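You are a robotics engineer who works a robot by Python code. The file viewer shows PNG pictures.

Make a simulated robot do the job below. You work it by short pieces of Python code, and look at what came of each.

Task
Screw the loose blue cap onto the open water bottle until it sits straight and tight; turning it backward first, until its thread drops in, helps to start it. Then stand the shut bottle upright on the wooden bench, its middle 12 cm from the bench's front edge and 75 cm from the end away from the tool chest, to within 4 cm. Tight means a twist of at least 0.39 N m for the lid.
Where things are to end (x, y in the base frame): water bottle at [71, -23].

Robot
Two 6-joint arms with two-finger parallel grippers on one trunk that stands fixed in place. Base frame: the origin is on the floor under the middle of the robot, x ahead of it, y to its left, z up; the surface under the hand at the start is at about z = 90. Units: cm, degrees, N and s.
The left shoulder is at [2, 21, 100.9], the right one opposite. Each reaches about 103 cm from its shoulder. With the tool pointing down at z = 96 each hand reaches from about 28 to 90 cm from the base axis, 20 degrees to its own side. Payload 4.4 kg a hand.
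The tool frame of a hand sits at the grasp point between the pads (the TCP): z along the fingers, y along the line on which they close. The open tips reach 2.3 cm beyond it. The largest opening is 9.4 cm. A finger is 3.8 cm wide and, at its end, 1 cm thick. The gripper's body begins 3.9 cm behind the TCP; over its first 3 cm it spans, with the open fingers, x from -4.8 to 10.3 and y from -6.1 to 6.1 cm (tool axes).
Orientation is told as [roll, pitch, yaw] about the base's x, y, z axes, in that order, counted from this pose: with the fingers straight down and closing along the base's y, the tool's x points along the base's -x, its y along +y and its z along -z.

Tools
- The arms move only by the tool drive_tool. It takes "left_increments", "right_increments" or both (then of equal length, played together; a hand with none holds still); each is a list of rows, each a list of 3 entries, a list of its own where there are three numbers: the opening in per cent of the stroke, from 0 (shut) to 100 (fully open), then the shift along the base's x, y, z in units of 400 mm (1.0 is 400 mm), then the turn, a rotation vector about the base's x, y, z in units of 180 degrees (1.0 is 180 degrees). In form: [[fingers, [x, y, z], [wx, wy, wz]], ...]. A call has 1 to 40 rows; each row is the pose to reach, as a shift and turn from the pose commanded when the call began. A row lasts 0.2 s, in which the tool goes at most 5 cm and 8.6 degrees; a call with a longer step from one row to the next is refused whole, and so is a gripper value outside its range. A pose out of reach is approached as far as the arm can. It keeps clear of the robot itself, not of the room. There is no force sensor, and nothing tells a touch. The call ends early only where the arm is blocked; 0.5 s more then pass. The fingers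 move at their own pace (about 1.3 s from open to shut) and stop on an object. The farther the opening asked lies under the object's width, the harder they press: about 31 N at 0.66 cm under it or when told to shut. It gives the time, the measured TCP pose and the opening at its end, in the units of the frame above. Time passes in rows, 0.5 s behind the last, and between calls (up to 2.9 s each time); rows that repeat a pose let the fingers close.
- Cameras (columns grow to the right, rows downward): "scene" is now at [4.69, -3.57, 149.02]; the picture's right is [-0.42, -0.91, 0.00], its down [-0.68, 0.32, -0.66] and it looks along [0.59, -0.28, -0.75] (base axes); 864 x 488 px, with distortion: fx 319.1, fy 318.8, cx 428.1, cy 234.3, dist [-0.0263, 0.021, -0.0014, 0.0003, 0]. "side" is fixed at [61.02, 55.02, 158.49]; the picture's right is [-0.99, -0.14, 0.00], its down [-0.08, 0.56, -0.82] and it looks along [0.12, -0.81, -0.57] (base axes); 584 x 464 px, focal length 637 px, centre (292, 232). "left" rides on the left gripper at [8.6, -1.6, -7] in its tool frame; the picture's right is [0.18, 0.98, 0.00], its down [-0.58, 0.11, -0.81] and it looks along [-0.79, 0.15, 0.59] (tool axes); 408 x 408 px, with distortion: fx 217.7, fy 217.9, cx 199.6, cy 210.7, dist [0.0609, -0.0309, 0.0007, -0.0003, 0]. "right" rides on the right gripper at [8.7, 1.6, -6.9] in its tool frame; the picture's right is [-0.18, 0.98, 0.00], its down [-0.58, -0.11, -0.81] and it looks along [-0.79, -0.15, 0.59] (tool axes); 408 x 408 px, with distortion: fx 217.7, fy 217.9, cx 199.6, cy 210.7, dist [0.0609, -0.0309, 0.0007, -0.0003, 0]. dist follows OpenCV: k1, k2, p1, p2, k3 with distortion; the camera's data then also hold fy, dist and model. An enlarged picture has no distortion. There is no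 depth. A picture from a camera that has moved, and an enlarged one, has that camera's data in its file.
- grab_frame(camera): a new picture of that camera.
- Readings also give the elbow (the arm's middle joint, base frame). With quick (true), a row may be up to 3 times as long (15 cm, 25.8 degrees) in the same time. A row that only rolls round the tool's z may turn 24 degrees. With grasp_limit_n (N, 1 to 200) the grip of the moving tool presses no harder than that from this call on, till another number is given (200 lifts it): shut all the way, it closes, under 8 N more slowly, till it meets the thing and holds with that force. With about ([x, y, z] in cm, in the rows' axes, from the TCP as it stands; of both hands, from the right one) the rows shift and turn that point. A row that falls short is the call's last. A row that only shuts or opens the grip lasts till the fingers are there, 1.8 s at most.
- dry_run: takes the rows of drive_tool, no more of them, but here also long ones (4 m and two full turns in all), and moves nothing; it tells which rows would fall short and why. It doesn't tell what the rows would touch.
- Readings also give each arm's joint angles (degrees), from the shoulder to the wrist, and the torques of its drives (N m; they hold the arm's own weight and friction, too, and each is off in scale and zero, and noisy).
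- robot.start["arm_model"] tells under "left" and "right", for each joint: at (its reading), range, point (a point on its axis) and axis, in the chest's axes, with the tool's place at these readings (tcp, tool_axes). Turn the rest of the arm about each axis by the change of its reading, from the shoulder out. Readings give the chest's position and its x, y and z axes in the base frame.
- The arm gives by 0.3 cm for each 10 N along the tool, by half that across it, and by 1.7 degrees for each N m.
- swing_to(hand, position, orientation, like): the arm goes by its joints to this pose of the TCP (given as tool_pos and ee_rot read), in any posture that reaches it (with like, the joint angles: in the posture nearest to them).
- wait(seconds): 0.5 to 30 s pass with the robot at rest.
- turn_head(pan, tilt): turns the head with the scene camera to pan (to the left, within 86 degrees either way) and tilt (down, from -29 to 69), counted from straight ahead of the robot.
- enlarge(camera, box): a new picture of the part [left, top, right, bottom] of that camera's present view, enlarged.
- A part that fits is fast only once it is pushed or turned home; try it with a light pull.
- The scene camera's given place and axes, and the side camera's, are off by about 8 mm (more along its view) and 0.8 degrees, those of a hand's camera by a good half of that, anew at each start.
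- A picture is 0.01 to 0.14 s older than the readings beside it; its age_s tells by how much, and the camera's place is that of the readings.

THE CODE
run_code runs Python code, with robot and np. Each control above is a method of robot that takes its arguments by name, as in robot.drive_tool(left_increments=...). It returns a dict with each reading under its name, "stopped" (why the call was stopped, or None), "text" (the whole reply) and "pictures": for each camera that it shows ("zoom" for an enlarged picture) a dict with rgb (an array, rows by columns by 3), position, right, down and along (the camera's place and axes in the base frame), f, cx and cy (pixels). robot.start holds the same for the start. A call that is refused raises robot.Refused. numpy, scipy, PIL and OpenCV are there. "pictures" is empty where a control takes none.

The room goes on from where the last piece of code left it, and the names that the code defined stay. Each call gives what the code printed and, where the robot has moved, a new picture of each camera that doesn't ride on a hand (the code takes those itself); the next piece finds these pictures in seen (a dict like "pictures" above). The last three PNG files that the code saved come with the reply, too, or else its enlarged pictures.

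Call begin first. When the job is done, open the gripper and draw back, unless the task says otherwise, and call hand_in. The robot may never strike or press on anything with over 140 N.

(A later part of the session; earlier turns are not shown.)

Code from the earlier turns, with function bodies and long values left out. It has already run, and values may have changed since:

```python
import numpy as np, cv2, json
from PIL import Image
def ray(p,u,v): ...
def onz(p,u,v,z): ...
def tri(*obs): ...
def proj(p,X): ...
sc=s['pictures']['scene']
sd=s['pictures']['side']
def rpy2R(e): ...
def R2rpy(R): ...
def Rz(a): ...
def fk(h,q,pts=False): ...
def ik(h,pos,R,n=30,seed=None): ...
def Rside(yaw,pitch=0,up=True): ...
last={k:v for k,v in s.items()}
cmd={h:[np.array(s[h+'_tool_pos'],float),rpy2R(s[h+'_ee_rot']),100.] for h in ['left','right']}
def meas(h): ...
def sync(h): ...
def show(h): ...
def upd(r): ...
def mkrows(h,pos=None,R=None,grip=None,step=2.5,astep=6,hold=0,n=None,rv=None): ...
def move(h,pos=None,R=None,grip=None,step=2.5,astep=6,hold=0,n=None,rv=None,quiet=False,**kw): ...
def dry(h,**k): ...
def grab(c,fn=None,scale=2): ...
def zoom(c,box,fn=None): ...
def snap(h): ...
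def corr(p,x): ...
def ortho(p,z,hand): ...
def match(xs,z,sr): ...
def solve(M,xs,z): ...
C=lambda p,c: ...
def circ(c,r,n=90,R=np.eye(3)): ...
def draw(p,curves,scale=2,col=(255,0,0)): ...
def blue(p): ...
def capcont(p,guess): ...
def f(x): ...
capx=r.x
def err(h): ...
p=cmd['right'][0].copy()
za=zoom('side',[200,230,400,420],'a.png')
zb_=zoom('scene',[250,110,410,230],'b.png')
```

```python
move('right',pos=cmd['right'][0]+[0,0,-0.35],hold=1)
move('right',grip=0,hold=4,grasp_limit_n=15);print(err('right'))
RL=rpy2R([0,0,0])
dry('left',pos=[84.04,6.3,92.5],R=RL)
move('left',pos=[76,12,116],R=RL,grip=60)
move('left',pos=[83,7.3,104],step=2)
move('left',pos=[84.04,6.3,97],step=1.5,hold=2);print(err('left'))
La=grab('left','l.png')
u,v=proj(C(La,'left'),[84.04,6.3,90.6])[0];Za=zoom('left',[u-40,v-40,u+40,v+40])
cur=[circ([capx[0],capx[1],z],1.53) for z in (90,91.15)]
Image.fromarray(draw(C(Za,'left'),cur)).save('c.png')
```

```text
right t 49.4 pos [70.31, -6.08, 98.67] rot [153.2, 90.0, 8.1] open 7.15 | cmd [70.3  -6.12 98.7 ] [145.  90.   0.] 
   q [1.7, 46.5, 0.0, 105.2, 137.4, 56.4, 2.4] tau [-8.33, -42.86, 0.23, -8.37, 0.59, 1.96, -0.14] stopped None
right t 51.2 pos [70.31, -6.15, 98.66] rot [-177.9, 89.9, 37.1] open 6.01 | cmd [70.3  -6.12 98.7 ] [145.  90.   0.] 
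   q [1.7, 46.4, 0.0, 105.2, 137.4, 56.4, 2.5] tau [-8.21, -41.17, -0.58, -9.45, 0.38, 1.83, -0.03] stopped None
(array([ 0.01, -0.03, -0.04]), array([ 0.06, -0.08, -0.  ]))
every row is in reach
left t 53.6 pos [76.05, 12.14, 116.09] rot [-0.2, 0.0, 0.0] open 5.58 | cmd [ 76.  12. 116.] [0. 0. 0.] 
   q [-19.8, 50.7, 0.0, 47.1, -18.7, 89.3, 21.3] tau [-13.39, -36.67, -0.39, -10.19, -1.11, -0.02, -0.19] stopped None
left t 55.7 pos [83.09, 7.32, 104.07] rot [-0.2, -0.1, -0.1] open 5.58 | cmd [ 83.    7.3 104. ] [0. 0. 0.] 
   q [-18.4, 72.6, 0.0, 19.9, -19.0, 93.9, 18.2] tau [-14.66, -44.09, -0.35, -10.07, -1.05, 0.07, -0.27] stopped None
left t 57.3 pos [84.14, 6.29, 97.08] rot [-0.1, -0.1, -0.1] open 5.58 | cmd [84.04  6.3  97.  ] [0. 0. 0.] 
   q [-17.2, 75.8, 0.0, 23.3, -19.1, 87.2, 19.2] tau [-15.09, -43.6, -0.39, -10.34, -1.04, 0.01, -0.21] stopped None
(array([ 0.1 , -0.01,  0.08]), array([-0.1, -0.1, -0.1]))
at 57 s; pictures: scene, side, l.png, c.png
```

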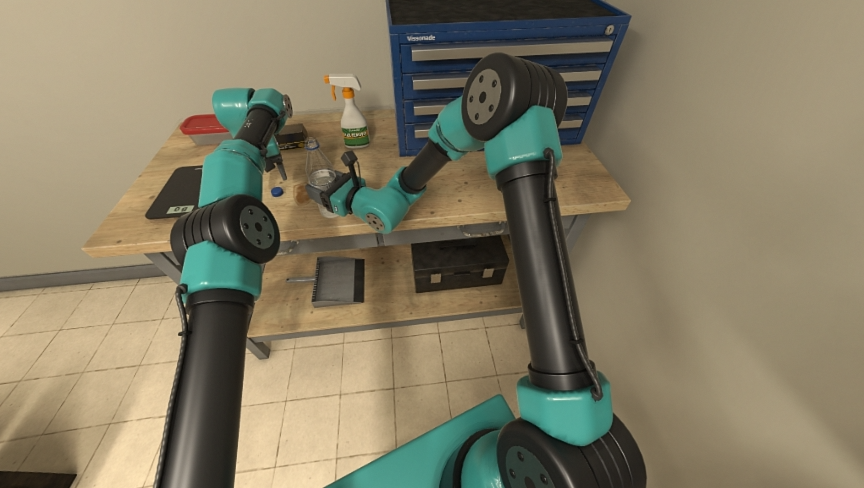

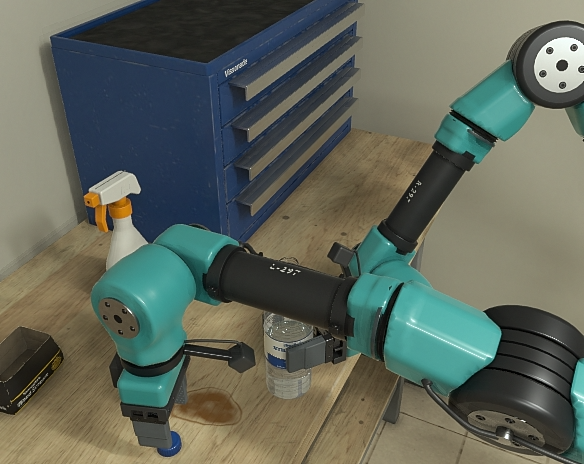

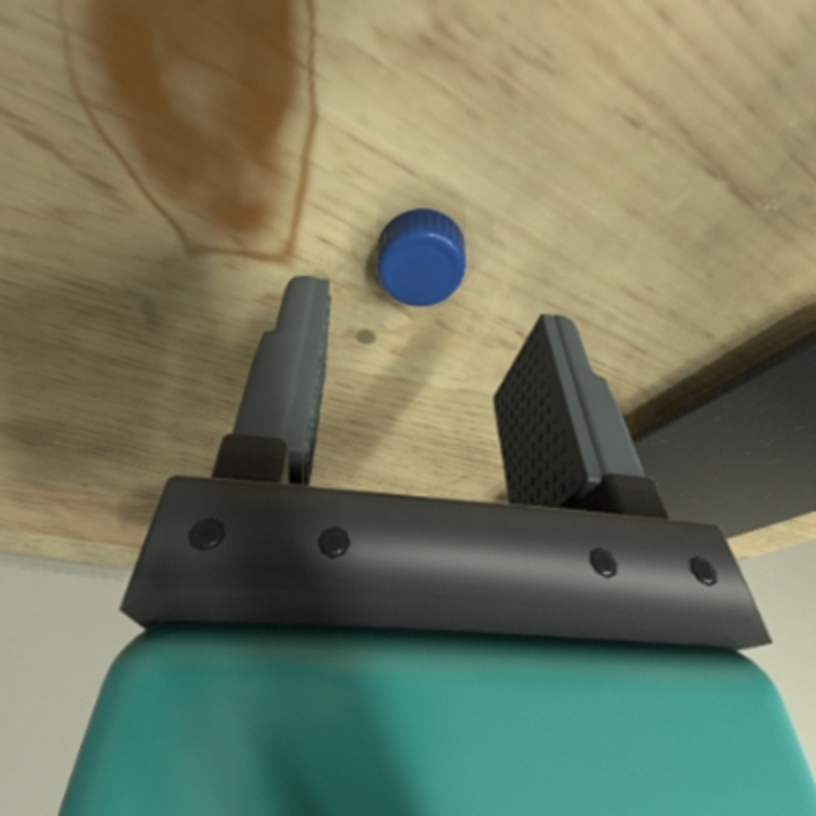

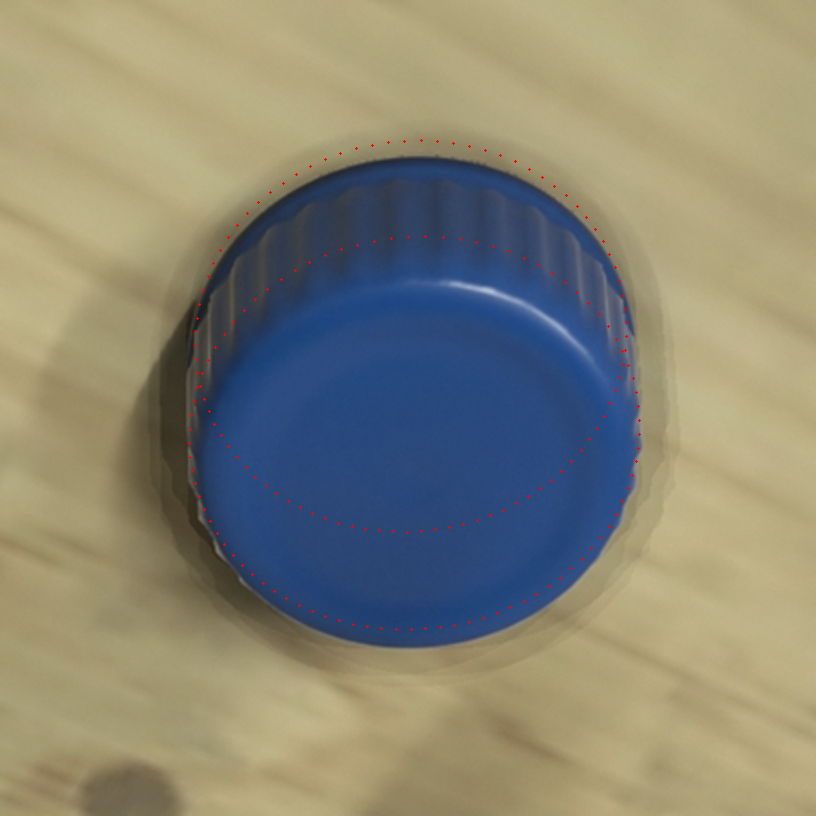

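```python
move('left',pos=[84.1,6.3,96],R=rpy2R([0,0,-90]),astep=8,hold=1)
move('left',pos=[84.1,6.3,93.0],step=0.7,hold=2)
for z in [92.7,92.55,92.4,92.25,92.1]:
    move('left',pos=[84.1,6.3,z],hold=2,quiet=True);e=err('left');print(z,last['left_tool_pos'],e,last['left_joint torques'])
    if e[0][2]>0.2: break
La=grab('left','l.png');zoom('side',[120,400,220,464],'a.png');zoom('scene',[250,170,310,210],'b.png');
```

```text
left t 60.3 pos [84.17, 6.24, 96.23] rot [-0.2, -0.1, -89.8] open 5.58 | cmd [84.1  6.3 96. ] [  0.   0. -90.] 
   q [-17.0, 75.4, 0.0, 25.4, -19.0, 85.7, -70.2] tau [-15.25, -43.88, -0.24, -10.08, -1.02, 0.0, -0.24] stopped None
left t 61.8 pos [84.2, 6.25, 93.03] rot [-0.2, -0.1, -89.7] open 5.58 | cmd [84.1  6.3 93. ] [  0.   0. -90.] 
   q [-16.3, 75.2, 0.0, 30.2, -19.3, 81.0, -69.2] tau [-15.48, -43.85, -0.28, -10.3, -1.01, 0.06, -0.24] stopped None
92.7 [84.09, 6.3, 92.83] (array([-0.01,  0.  ,  0.13]), array([-0.1,  0.2,  0.3])) [-15.51, -43.54, -0.38, -10.38, -1.04, 0.0, -0.26]
92.55 [84.11, 6.42, 92.67] (array([0.01, 0.12, 0.12]), array([-0.1,  0.2,  0.3])) [-15.28, -43.22, -0.33, -10.07, -1.05, -0.02, -0.24]
92.4 [84.1, 6.35, 92.44] (array([0.  , 0.05, 0.04]), array([-0.1,  0.2,  0.3])) [-15.44, -43.36, -0.31, -10.16, -1.01, -0.02, -0.25]
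92.25 [84.04, 6.34, 92.53] (array([-0.06,  0.04,  0.28]), array([-0.1,  0.2,  0.3])) [-15.41, -43.7, -0.34, -10.16, -1.04, -0.03, -0.25]
at 65 s; pictures: scene, side, l.png, a.png, b.png
```

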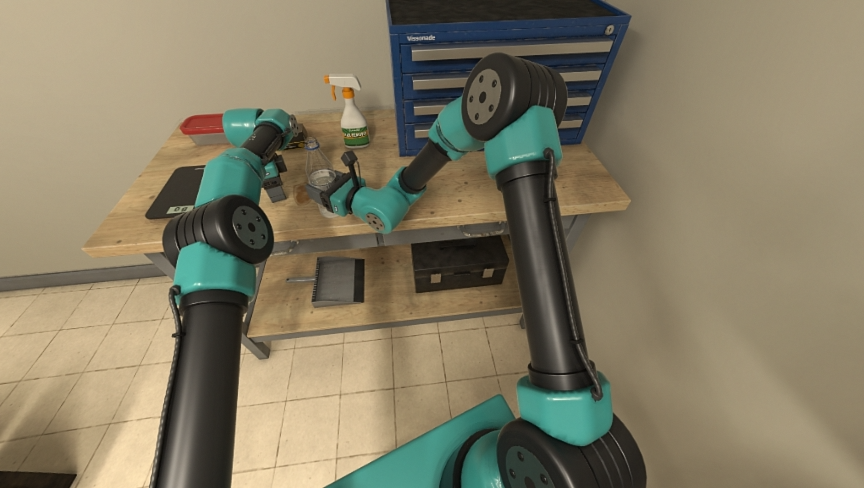

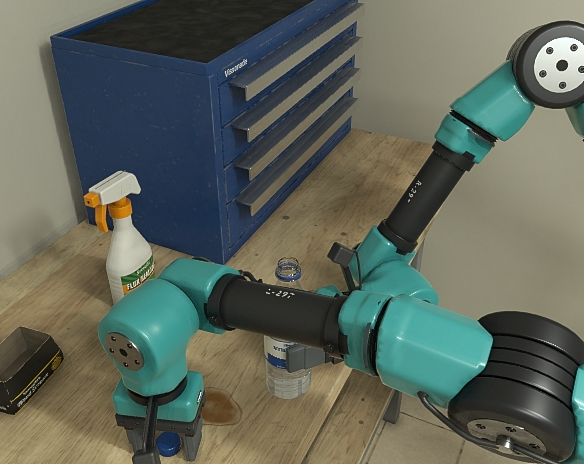

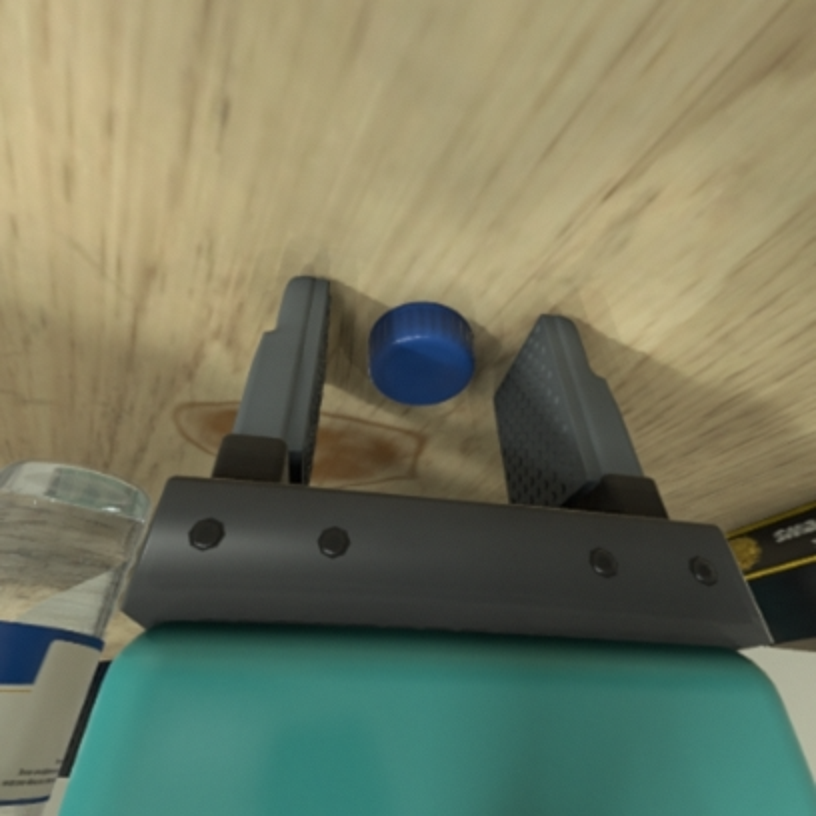

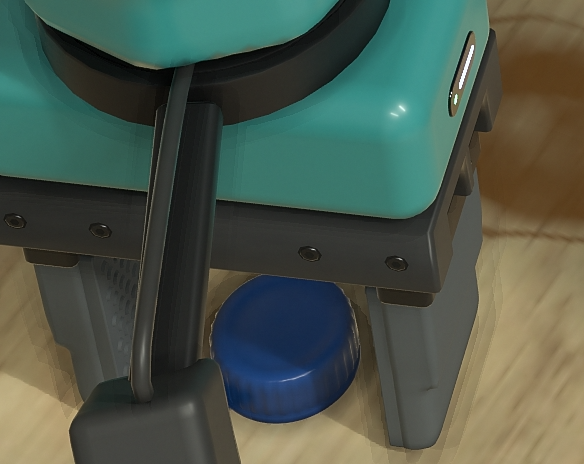

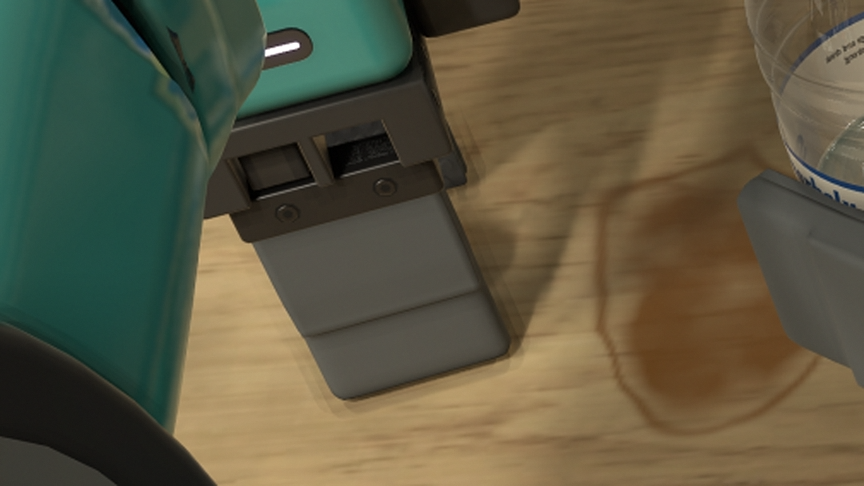

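```python
for z in [92.15,92.05,91.95,91.85,91.75]:
    move('left',pos=[84.1,6.3,z],hold=2,quiet=True);e=err('left');print(z,last['left_tool_pos'],e,last['left_joint torques'])
    if last['left_joint torques'][1]>-41.5: break
zt=z
move('left',pos=[84.1,6.3,zt+0.4],hold=2)
```

```text
92.15 [84.11, 6.4, 92.34] (array([0.01, 0.1 , 0.19]), array([-0.1,  0.2,  0.3])) [-15.41, -43.64, -0.21, -10.32, -1.03, 0.01, -0.25]
92.05 [84.11, 6.39, 92.33] (array([0.01, 0.09, 0.28]), array([-0.1,  0.1,  0.3])) [-14.47, -42.44, -0.34, -9.39, -0.99, -0.12, -0.23]
91.95 [84.12, 6.38, 92.32] (array([0.02, 0.08, 0.37]), array([0. , 0. , 0.3])) [-14.23, -40.1, -0.29, -8.61, -0.9, 0.03, -0.23]
left t 67.4 pos [84.07, 6.22, 92.34] rot [0.0, 0.0, -89.7] open 5.63 | cmd [84.1   6.3  92.35] [  0.   0. -90.] 
   q [-16.3, 75.1, 0.0, 31.5, -19.5, 79.9, -68.9] tau [-15.19, -43.13, -0.28, -10.5, -1.04, -0.02, -0.25] stopped None
at 67 s; pictures: scene, side
```

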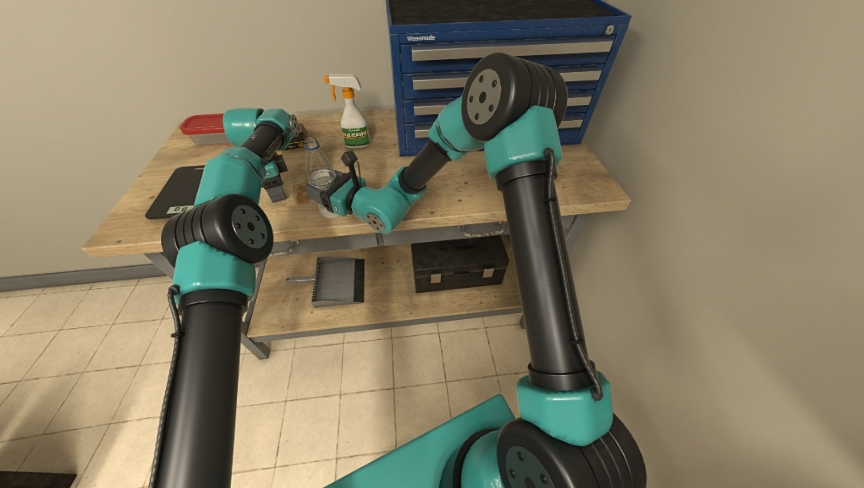

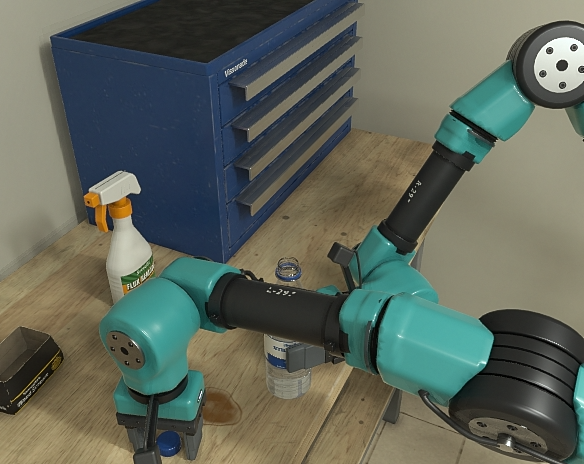

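```python
move('left',pos=[84.1,6.3,92.45],hold=1,quiet=True)
move('left',grip=40,hold=1,quiet=True,grasp_limit_n=6)
move('left',grip=0,hold=5,grasp_limit_n=6)
G1=zoom('left',[171,135,251,215],'a.png')
move('left',grip=55,hold=2,quiet=True)
move('left',pos=[84.1,6.3,92.8],quiet=True)
move('left',R=rpy2R([0,0,0]),astep=8,hold=1,quiet=True)
move('left',pos=[84.1,6.3,92.4],hold=3)
G2=zoom('left',[171,135,251,215],'b.png')
```

```text
left t 71.5 pos [84.06, 6.3, 92.71] rot [0.0, 0.0, -89.7] open 3.12 | cmd [84.1   6.3  92.45] [  0.   0. -90.] 
   q [-16.3, 75.0, 0.0, 31.5, -19.5, 80.0, -68.9] tau [-15.28, -43.42, -0.24, -10.32, -1.05, 0.02, -0.24] stopped None
left t 76.8 pos [84.24, 6.39, 92.59] rot [0.2, -0.2, 0.1] open 5.21 | cmd [84.1  6.3 92.4] [0. 0. 0.] 
   q [-16.2, 75.2, 0.0, 31.2, -19.7, 80.1, 20.8] tau [-15.46, -43.83, -0.35, -10.18, -1.03, 0.0, -0.27] stopped None
at 77 s; pictures: scene, side, a.png, b.png
```

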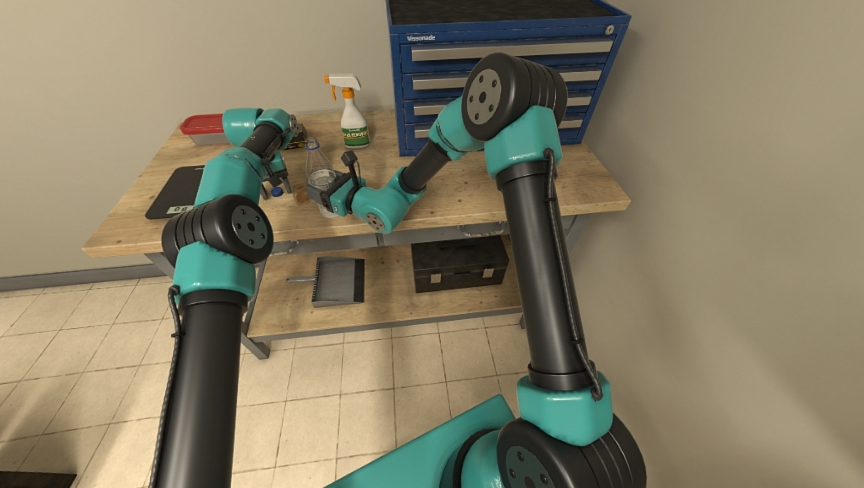

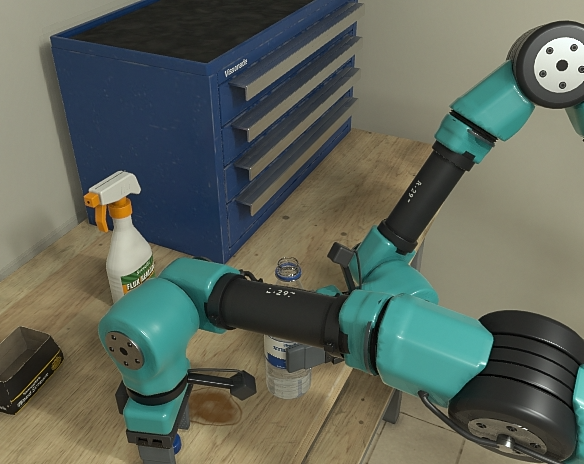

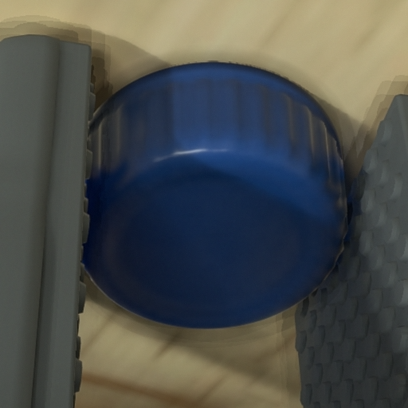

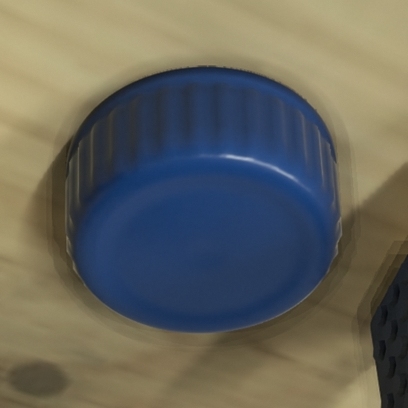

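```python
move('left',grip=40,hold=1,quiet=True,grasp_limit_n=6)
move('left',grip=0,hold=4,grasp_limit_n=6,quiet=True)
move('left',grip=0,hold=3,grasp_limit_n=20)
G3=zoom('left',[171,135,251,215],'a.png');G3t=meas('left')
move('left',pos=[83.5,6.5,97],step=1,hold=1)
G4=zoom('left',[171,135,251,215],'b.png');G4t=meas('left')
```

```text
left t 81.5 pos [84.23, 6.39, 92.61] rot [0.2, -0.2, 0.0] open 3.09 | cmd [84.1  6.3 92.4] [0. 0. 0.] 
   q [-16.2, 75.1, 0.0, 31.2, -19.7, 80.0, 20.8] tau [-15.18, -43.48, -0.23, -10.33, -1.03, 0.01, -0.27] stopped None
left t 83.0 pos [83.49, 6.52, 97.08] rot [0.2, -0.2, 0.1] open 3.09 | cmd [83.5  6.5 97. ] [0. 0. 0.] 
   q [-17.3, 72.0, 0.0, 31.5, -19.4, 83.0, 20.9] tau [-15.67, -42.63, -0.27, -10.46, -0.99, 0.07, -0.25] stopped None
at 83 s; pictures: scene, side, a.png, b.png
```

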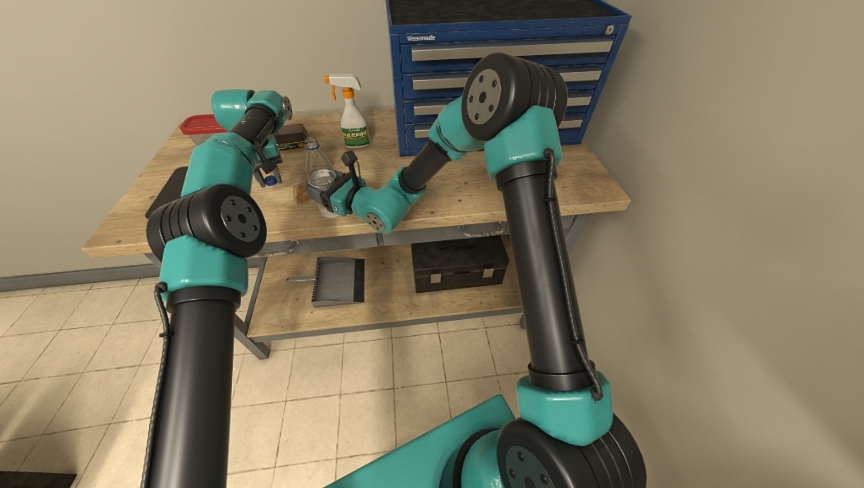

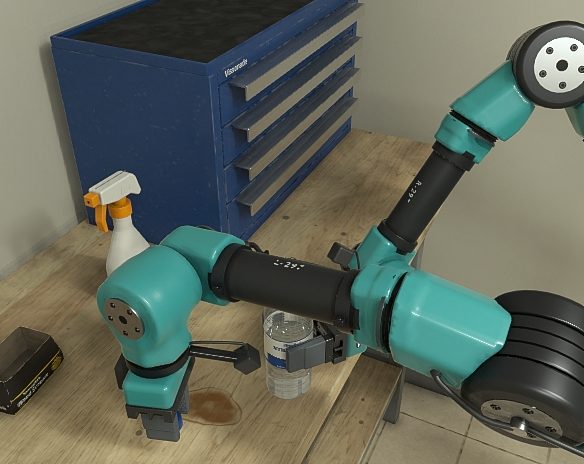

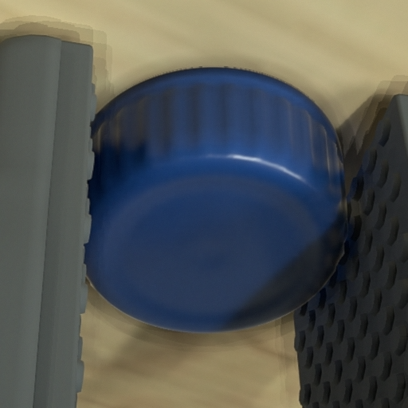

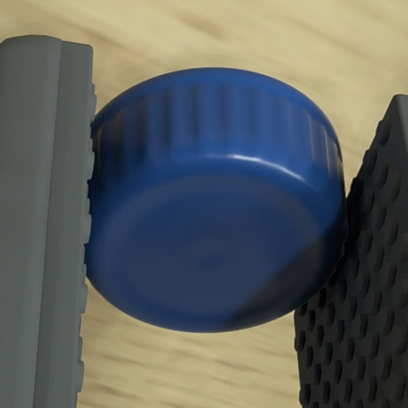

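```python
move('left',pos=[78,9,106],step=2,quiet=True)
move('left',pos=[74,6,116.5],step=2,quiet=True)
move('left',pos=[70.55,-6.07,116.0],step=1.5,hold=2);print(err('left'))
def hz(box=[161,110,261,210]):
    p=dict(zoom('left',box));p['tp'],p['tR']=meas('left');return p
H0=hz();Image.fromarray(H0['rgb']).resize((816,816),Image.BICUBIC).save('c.png')
def look(P,fa='a.png',fb='b.png',w=1):
    u,v=proj(C(sd,'side'),P)[0];a=zoom('side',[u-49*w,v-39*w,u+49*w,v+39*w],fa)
    u,v=proj(C(sc,'scene'),P)[0];b=zoom('scene',[u-36*w,v-20*w,u+36*w,v+20*w],fb)
    return a,b
a,b=look([70.55,-6.07,112])
```

```text
left t 88.5 pos [70.71, -6.03, 116.13] rot [0.2, -0.2, 0.0] open 3.09 | cmd [ 70.55  -6.07 116.  ] [0. 0. 0.] 
   q [-33.1, 53.7, 0.0, 50.0, -16.9, 87.8, 35.5] tau [-12.14, -36.66, -0.4, -10.15, -1.08, -0.05, -0.21] stopped None
(array([0.16, 0.04, 0.13]), array([ 0.2, -0.2,  0. ]))
at 89 s; pictures: scene, side, c.png, a.png, b.png
```

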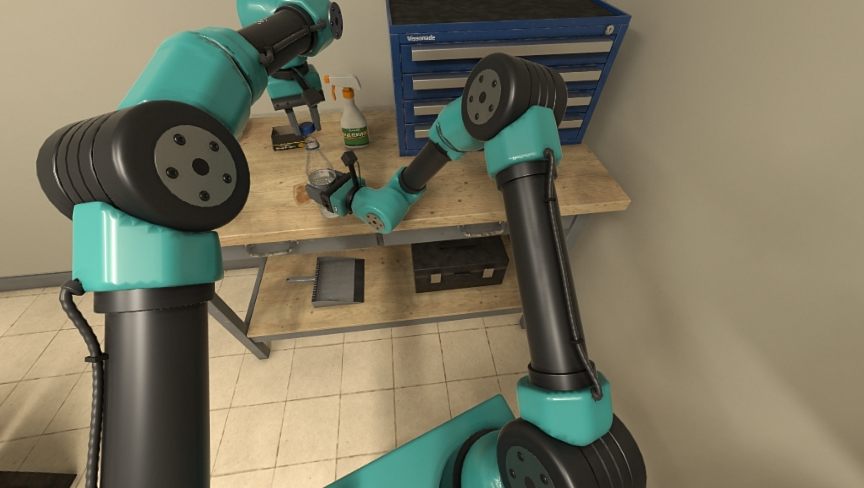

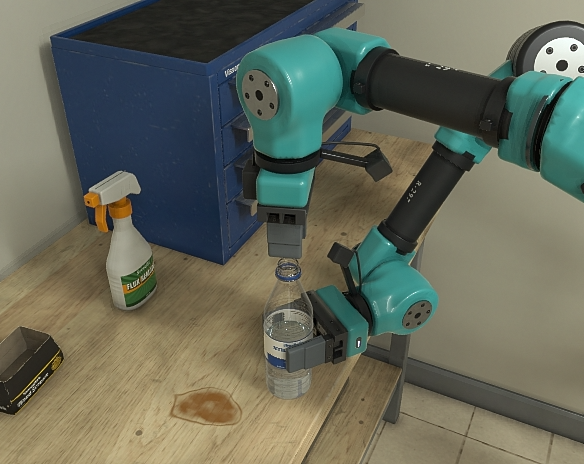

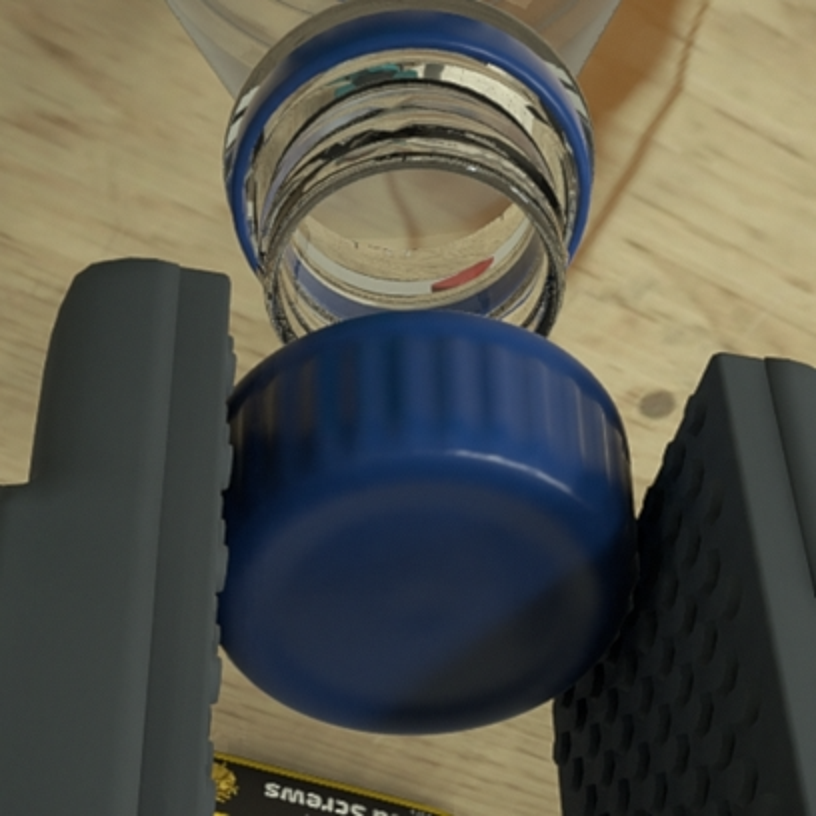

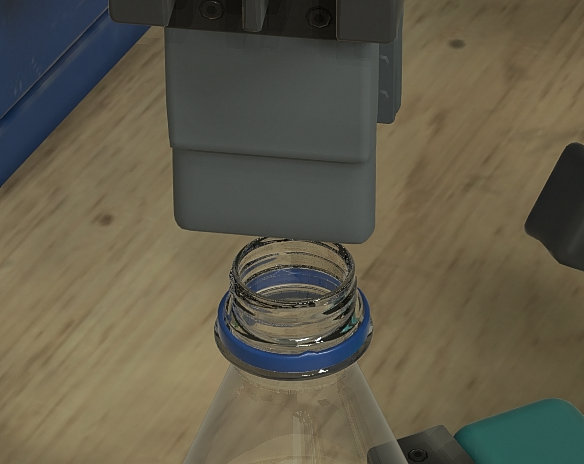

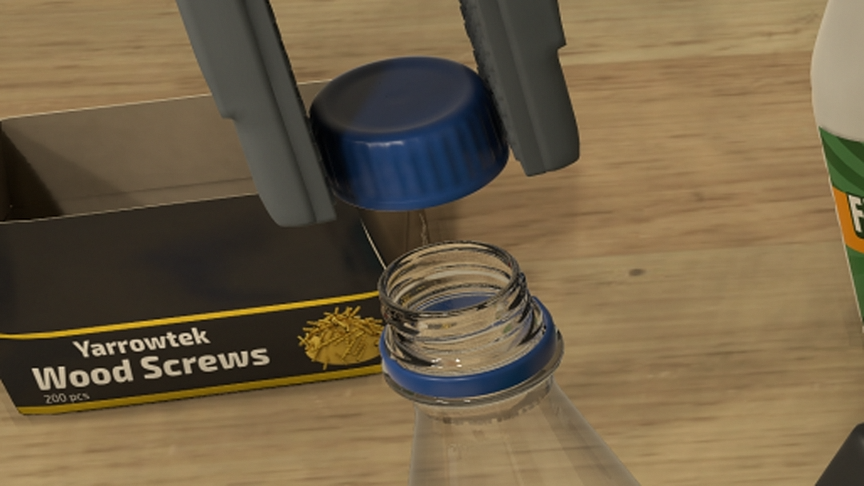

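```python
yawL=0.
def roll(d,astep=8,**k):
    global yawL
    r=move('left',rv=np.array([0,0,np.radians(d)]),astep=astep,**k);yawL+=d;return r
HS=[H0];LK=[(a,b)]
for i in range(3):
    roll(-90 if i<2 else -20,hold=2);HS.append(hz());LK.append(look([70.55,-6.07,112],'a%d.png'%i,'b%d.png'%i))
Image.fromarray(np.vstack([np.hstack([HS[0]['rgb'],HS[1]['rgb']]),np.hstack([HS[2]['rgb'],HS[3]['rgb']])])).resize((1428,1428),Image.BICUBIC).save('c.png')
Image.fromarray(LK[1][0]['rgb']).save('a.png');Image.fromarray(LK[2][1]['rgb']).save('b.png')
```

```text
left t 91.4 pos [70.69, -5.98, 116.14] rot [0.0, -0.1, -89.7] open 3.09 | cmd [ 70.55  -6.07 116.  ] [  0.   0. -90.] 
   q [-33.1, 53.5, 0.0, 50.2, -16.6, 87.6, -54.3] tau [-12.21, -36.12, -0.26, -10.27, -1.09, -0.01, -0.21] stopped None
left t 94.3 pos [70.69, -6.0, 116.16] rot [0.0, -0.3, -179.8] open 3.09 | cmd [ 70.55  -6.07 116.  ] [   0.    0. -180.] 
   q [-33.1, 53.7, 0.0, 49.8, -16.7, 88.0, -144.4] tau [-12.07, -36.58, -0.3, -10.23, -1.03, -0.05, -0.22] stopped None
left t 95.4 pos [70.68, -6.0, 116.16] rot [-0.1, -0.1, 160.0] open 3.09 | cmd [ 70.55  -6.07 116.  ] [  0.   0. 160.] 
   q [-33.1, 53.7, 0.0, 49.9, -16.7, 88.0, -164.6] tau [-12.32, -36.41, -0.22, -10.48, -1.03, -0.04, -0.19] stopped None
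at 95 s; pictures: scene, side, c.png, a.png, b.png
```

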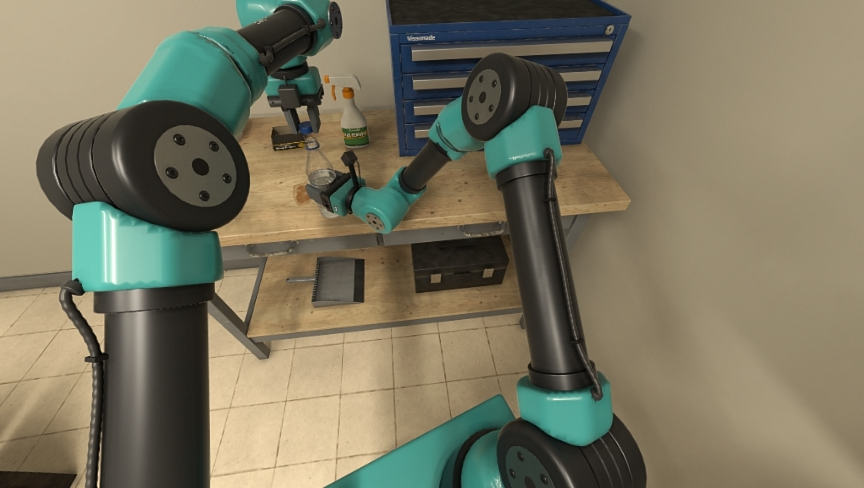

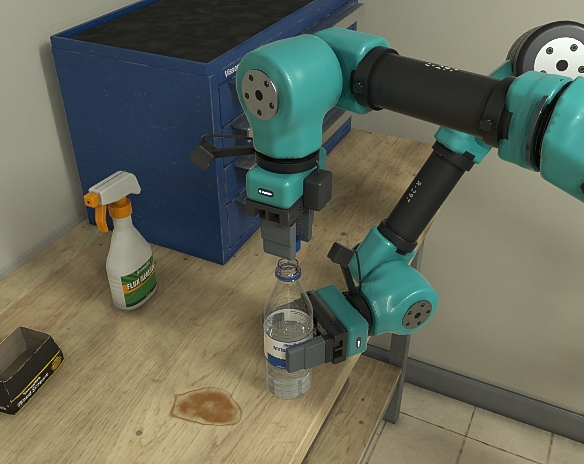

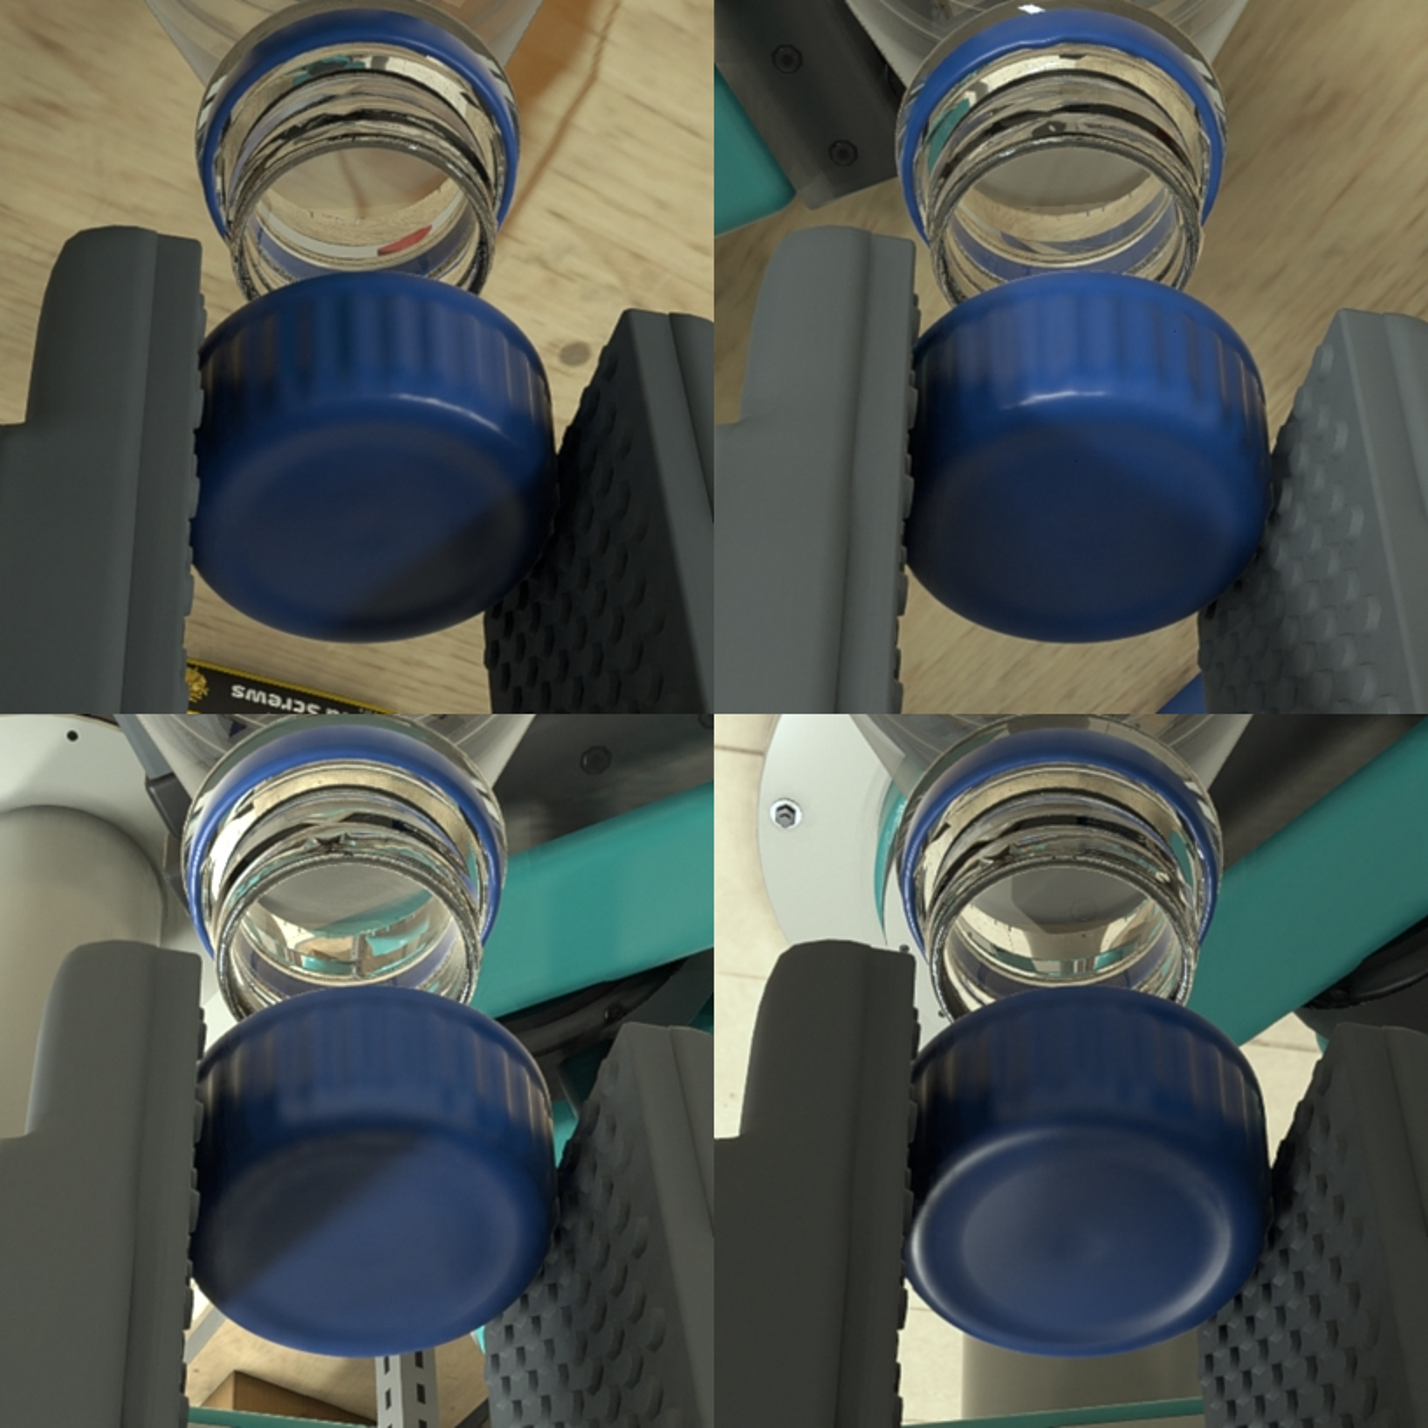

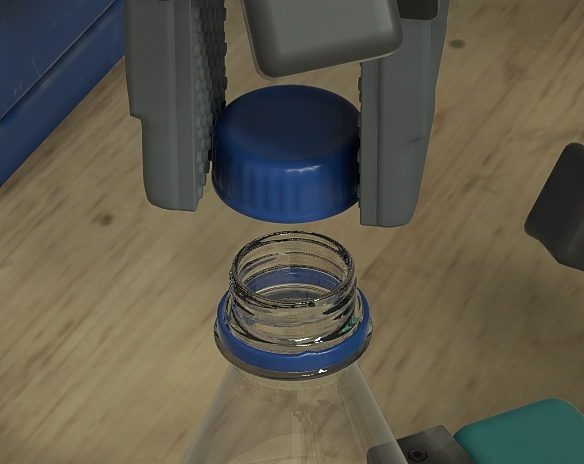

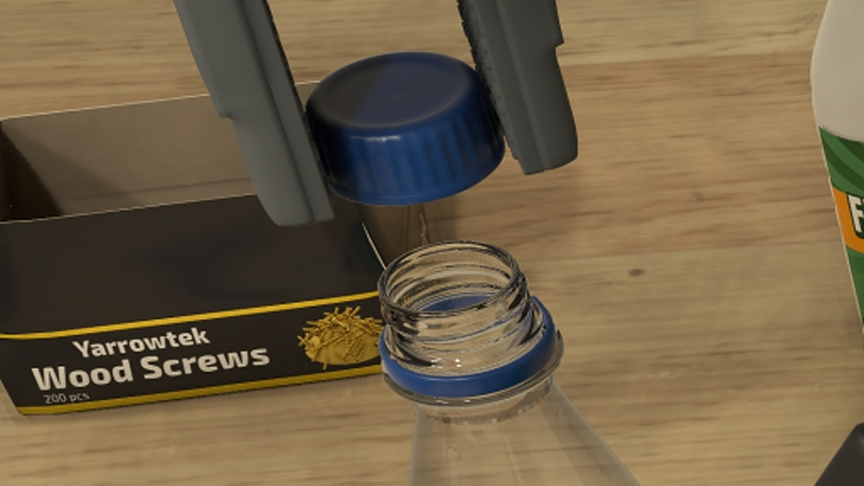

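```python
XY=np.array([70.51,-6.01])
def st(tag=''):
    t=last['left_joint torques'];e=err('left');tr=last['right_joint torques']
    print(tag,'yaw %.0f'%yawL,'cmdz %.2f'%cmd['left'][0][2],'pos',last['left_tool_pos'],'rerr',e[1],'open',last['left_opening'],'tauL',t[1],t[3],t[4],t[5],t[6],'| R',err('right')[1],last['right_opening'],tr[4],tr[5])
move('left',pos=[*XY,114.2],step=0.4,hold=2,quiet=True);st()
Ha=hz();ims=[Ha['rgb']]
for z in np.arange(113.9,112.6,-0.12):
    move('left',pos=[*XY,z],hold=1,quiet=True);st()
    if last['left_joint torques'][3]>-9.2: break
Hb=hz();Image.fromarray(np.hstack([Ha['rgb'],Hb['rgb']])).resize((1428,714),Image.BICUBIC).save('c.png')
a,b=look([70.55,-6.07,111.5])
```

```text
yaw -200 cmdz 114.20 pos [70.7, -5.97, 114.41] rerr [0.03 0.09 0.1 ] open 3.09 tauL -36.55 -10.66 -1.05 0.01 -0.26 | R [ 0.13 -0.16 -0.1 ] 6.01 0.51 1.52
 yaw -200 cmdz 113.90 pos [70.63, -6.01, 114.04] rerr [0.13 0.06 0.1 ] open 3.09 tauL -36.78 -10.31 -1.06 -0.09 -0.2 | R [ 0.06 -0.08 -0.1 ] 6.01 0.46 1.71
 yaw -200 cmdz 113.78 pos [70.55, -5.94, 113.81] rerr [0.13 0.06 0.1 ] open 3.09 tauL -36.22 -10.47 -1.04 -0.03 -0.25 | R [0.  0.  0.2] 6.01 0.5 1.45
 yaw -200 cmdz 113.66 pos [70.66, -5.87, 113.81] rerr [0.13 0.06 0.1 ] open 3.09 tauL -36.53 -10.49 -1.02 -0.05 -0.27 | R [ 0.12 -0.16 -0.1 ] 6.01 0.44 1.65
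 yaw -200 cmdz 113.54 pos [70.59, -6.03, 113.7] rerr [0.13 0.06 0.1 ] open 3.09 tauL -36.42 -10.4 -1.04 -0.05 -0.25 | R [ 0.12 -0.16  0.1 ] 6.01 0.47 1.64
 yaw -200 cmdz 113.42 pos [70.58, -5.98, 113.59] rerr [0.03 0.09 0.1 ] open 3.09 tauL -36.66 -10.28 -1.21 -0.12 -0.22 | R [ 0.07 -0.07 -0.  ] 6.01 0.47 1.76
 yaw -200 cmdz 113.30 pos [70.63, -5.95, 113.43] rerr [0.13 0.06 0.1 ] open 3.09 tauL -36.48 -10.53 -1.03 -0.06 -0.25 | R [ 0.06 -0.08  0.1 ] 6.01 0.4 1.85
 yaw -200 cmdz 113.18 pos [70.54, -5.87, 113.29] rerr [-0.03  0.22  0.1 ] open 3.09 tauL -36.54 -11.29 -1.19 0.0 -0.29 | R [ 0.11 -0.17 -0.1 ] 6.01 0.4 2.08
 yaw -200 cmdz 113.06 pos [70.52, -5.87, 113.29] rerr [-0.03  0.22  0.1 ] open 3.09 tauL -36.27 -10.68 -1.16 -0.07 -0.24 | R [ 0.1  -0.17  0.1 ] 6.01 0.41 1.89
 yaw -200 cmdz 112.94 pos [70.5, -5.88, 113.29] rerr [-0.03  0.22  0.1 ] open 3.09 tauL -34.24 -9.67 -1.1 -0.09 -0.22 | R [ 0.09 -0.18 -0.  ] 6.01 0.35 1.57
 yaw -200 cmdz 112.82 pos [70.6, -6.04, 113.08] rerr [-0.06  0.13  0.1 ] open 3.09 tauL -32.62 -8.96 -0.88 -0.06 -0.24 | R [ 0.08 -0.18  0.  ] 6.01 0.43 1.64
at 102 s; pictures: scene, side, c.png, a.png, b.png
```

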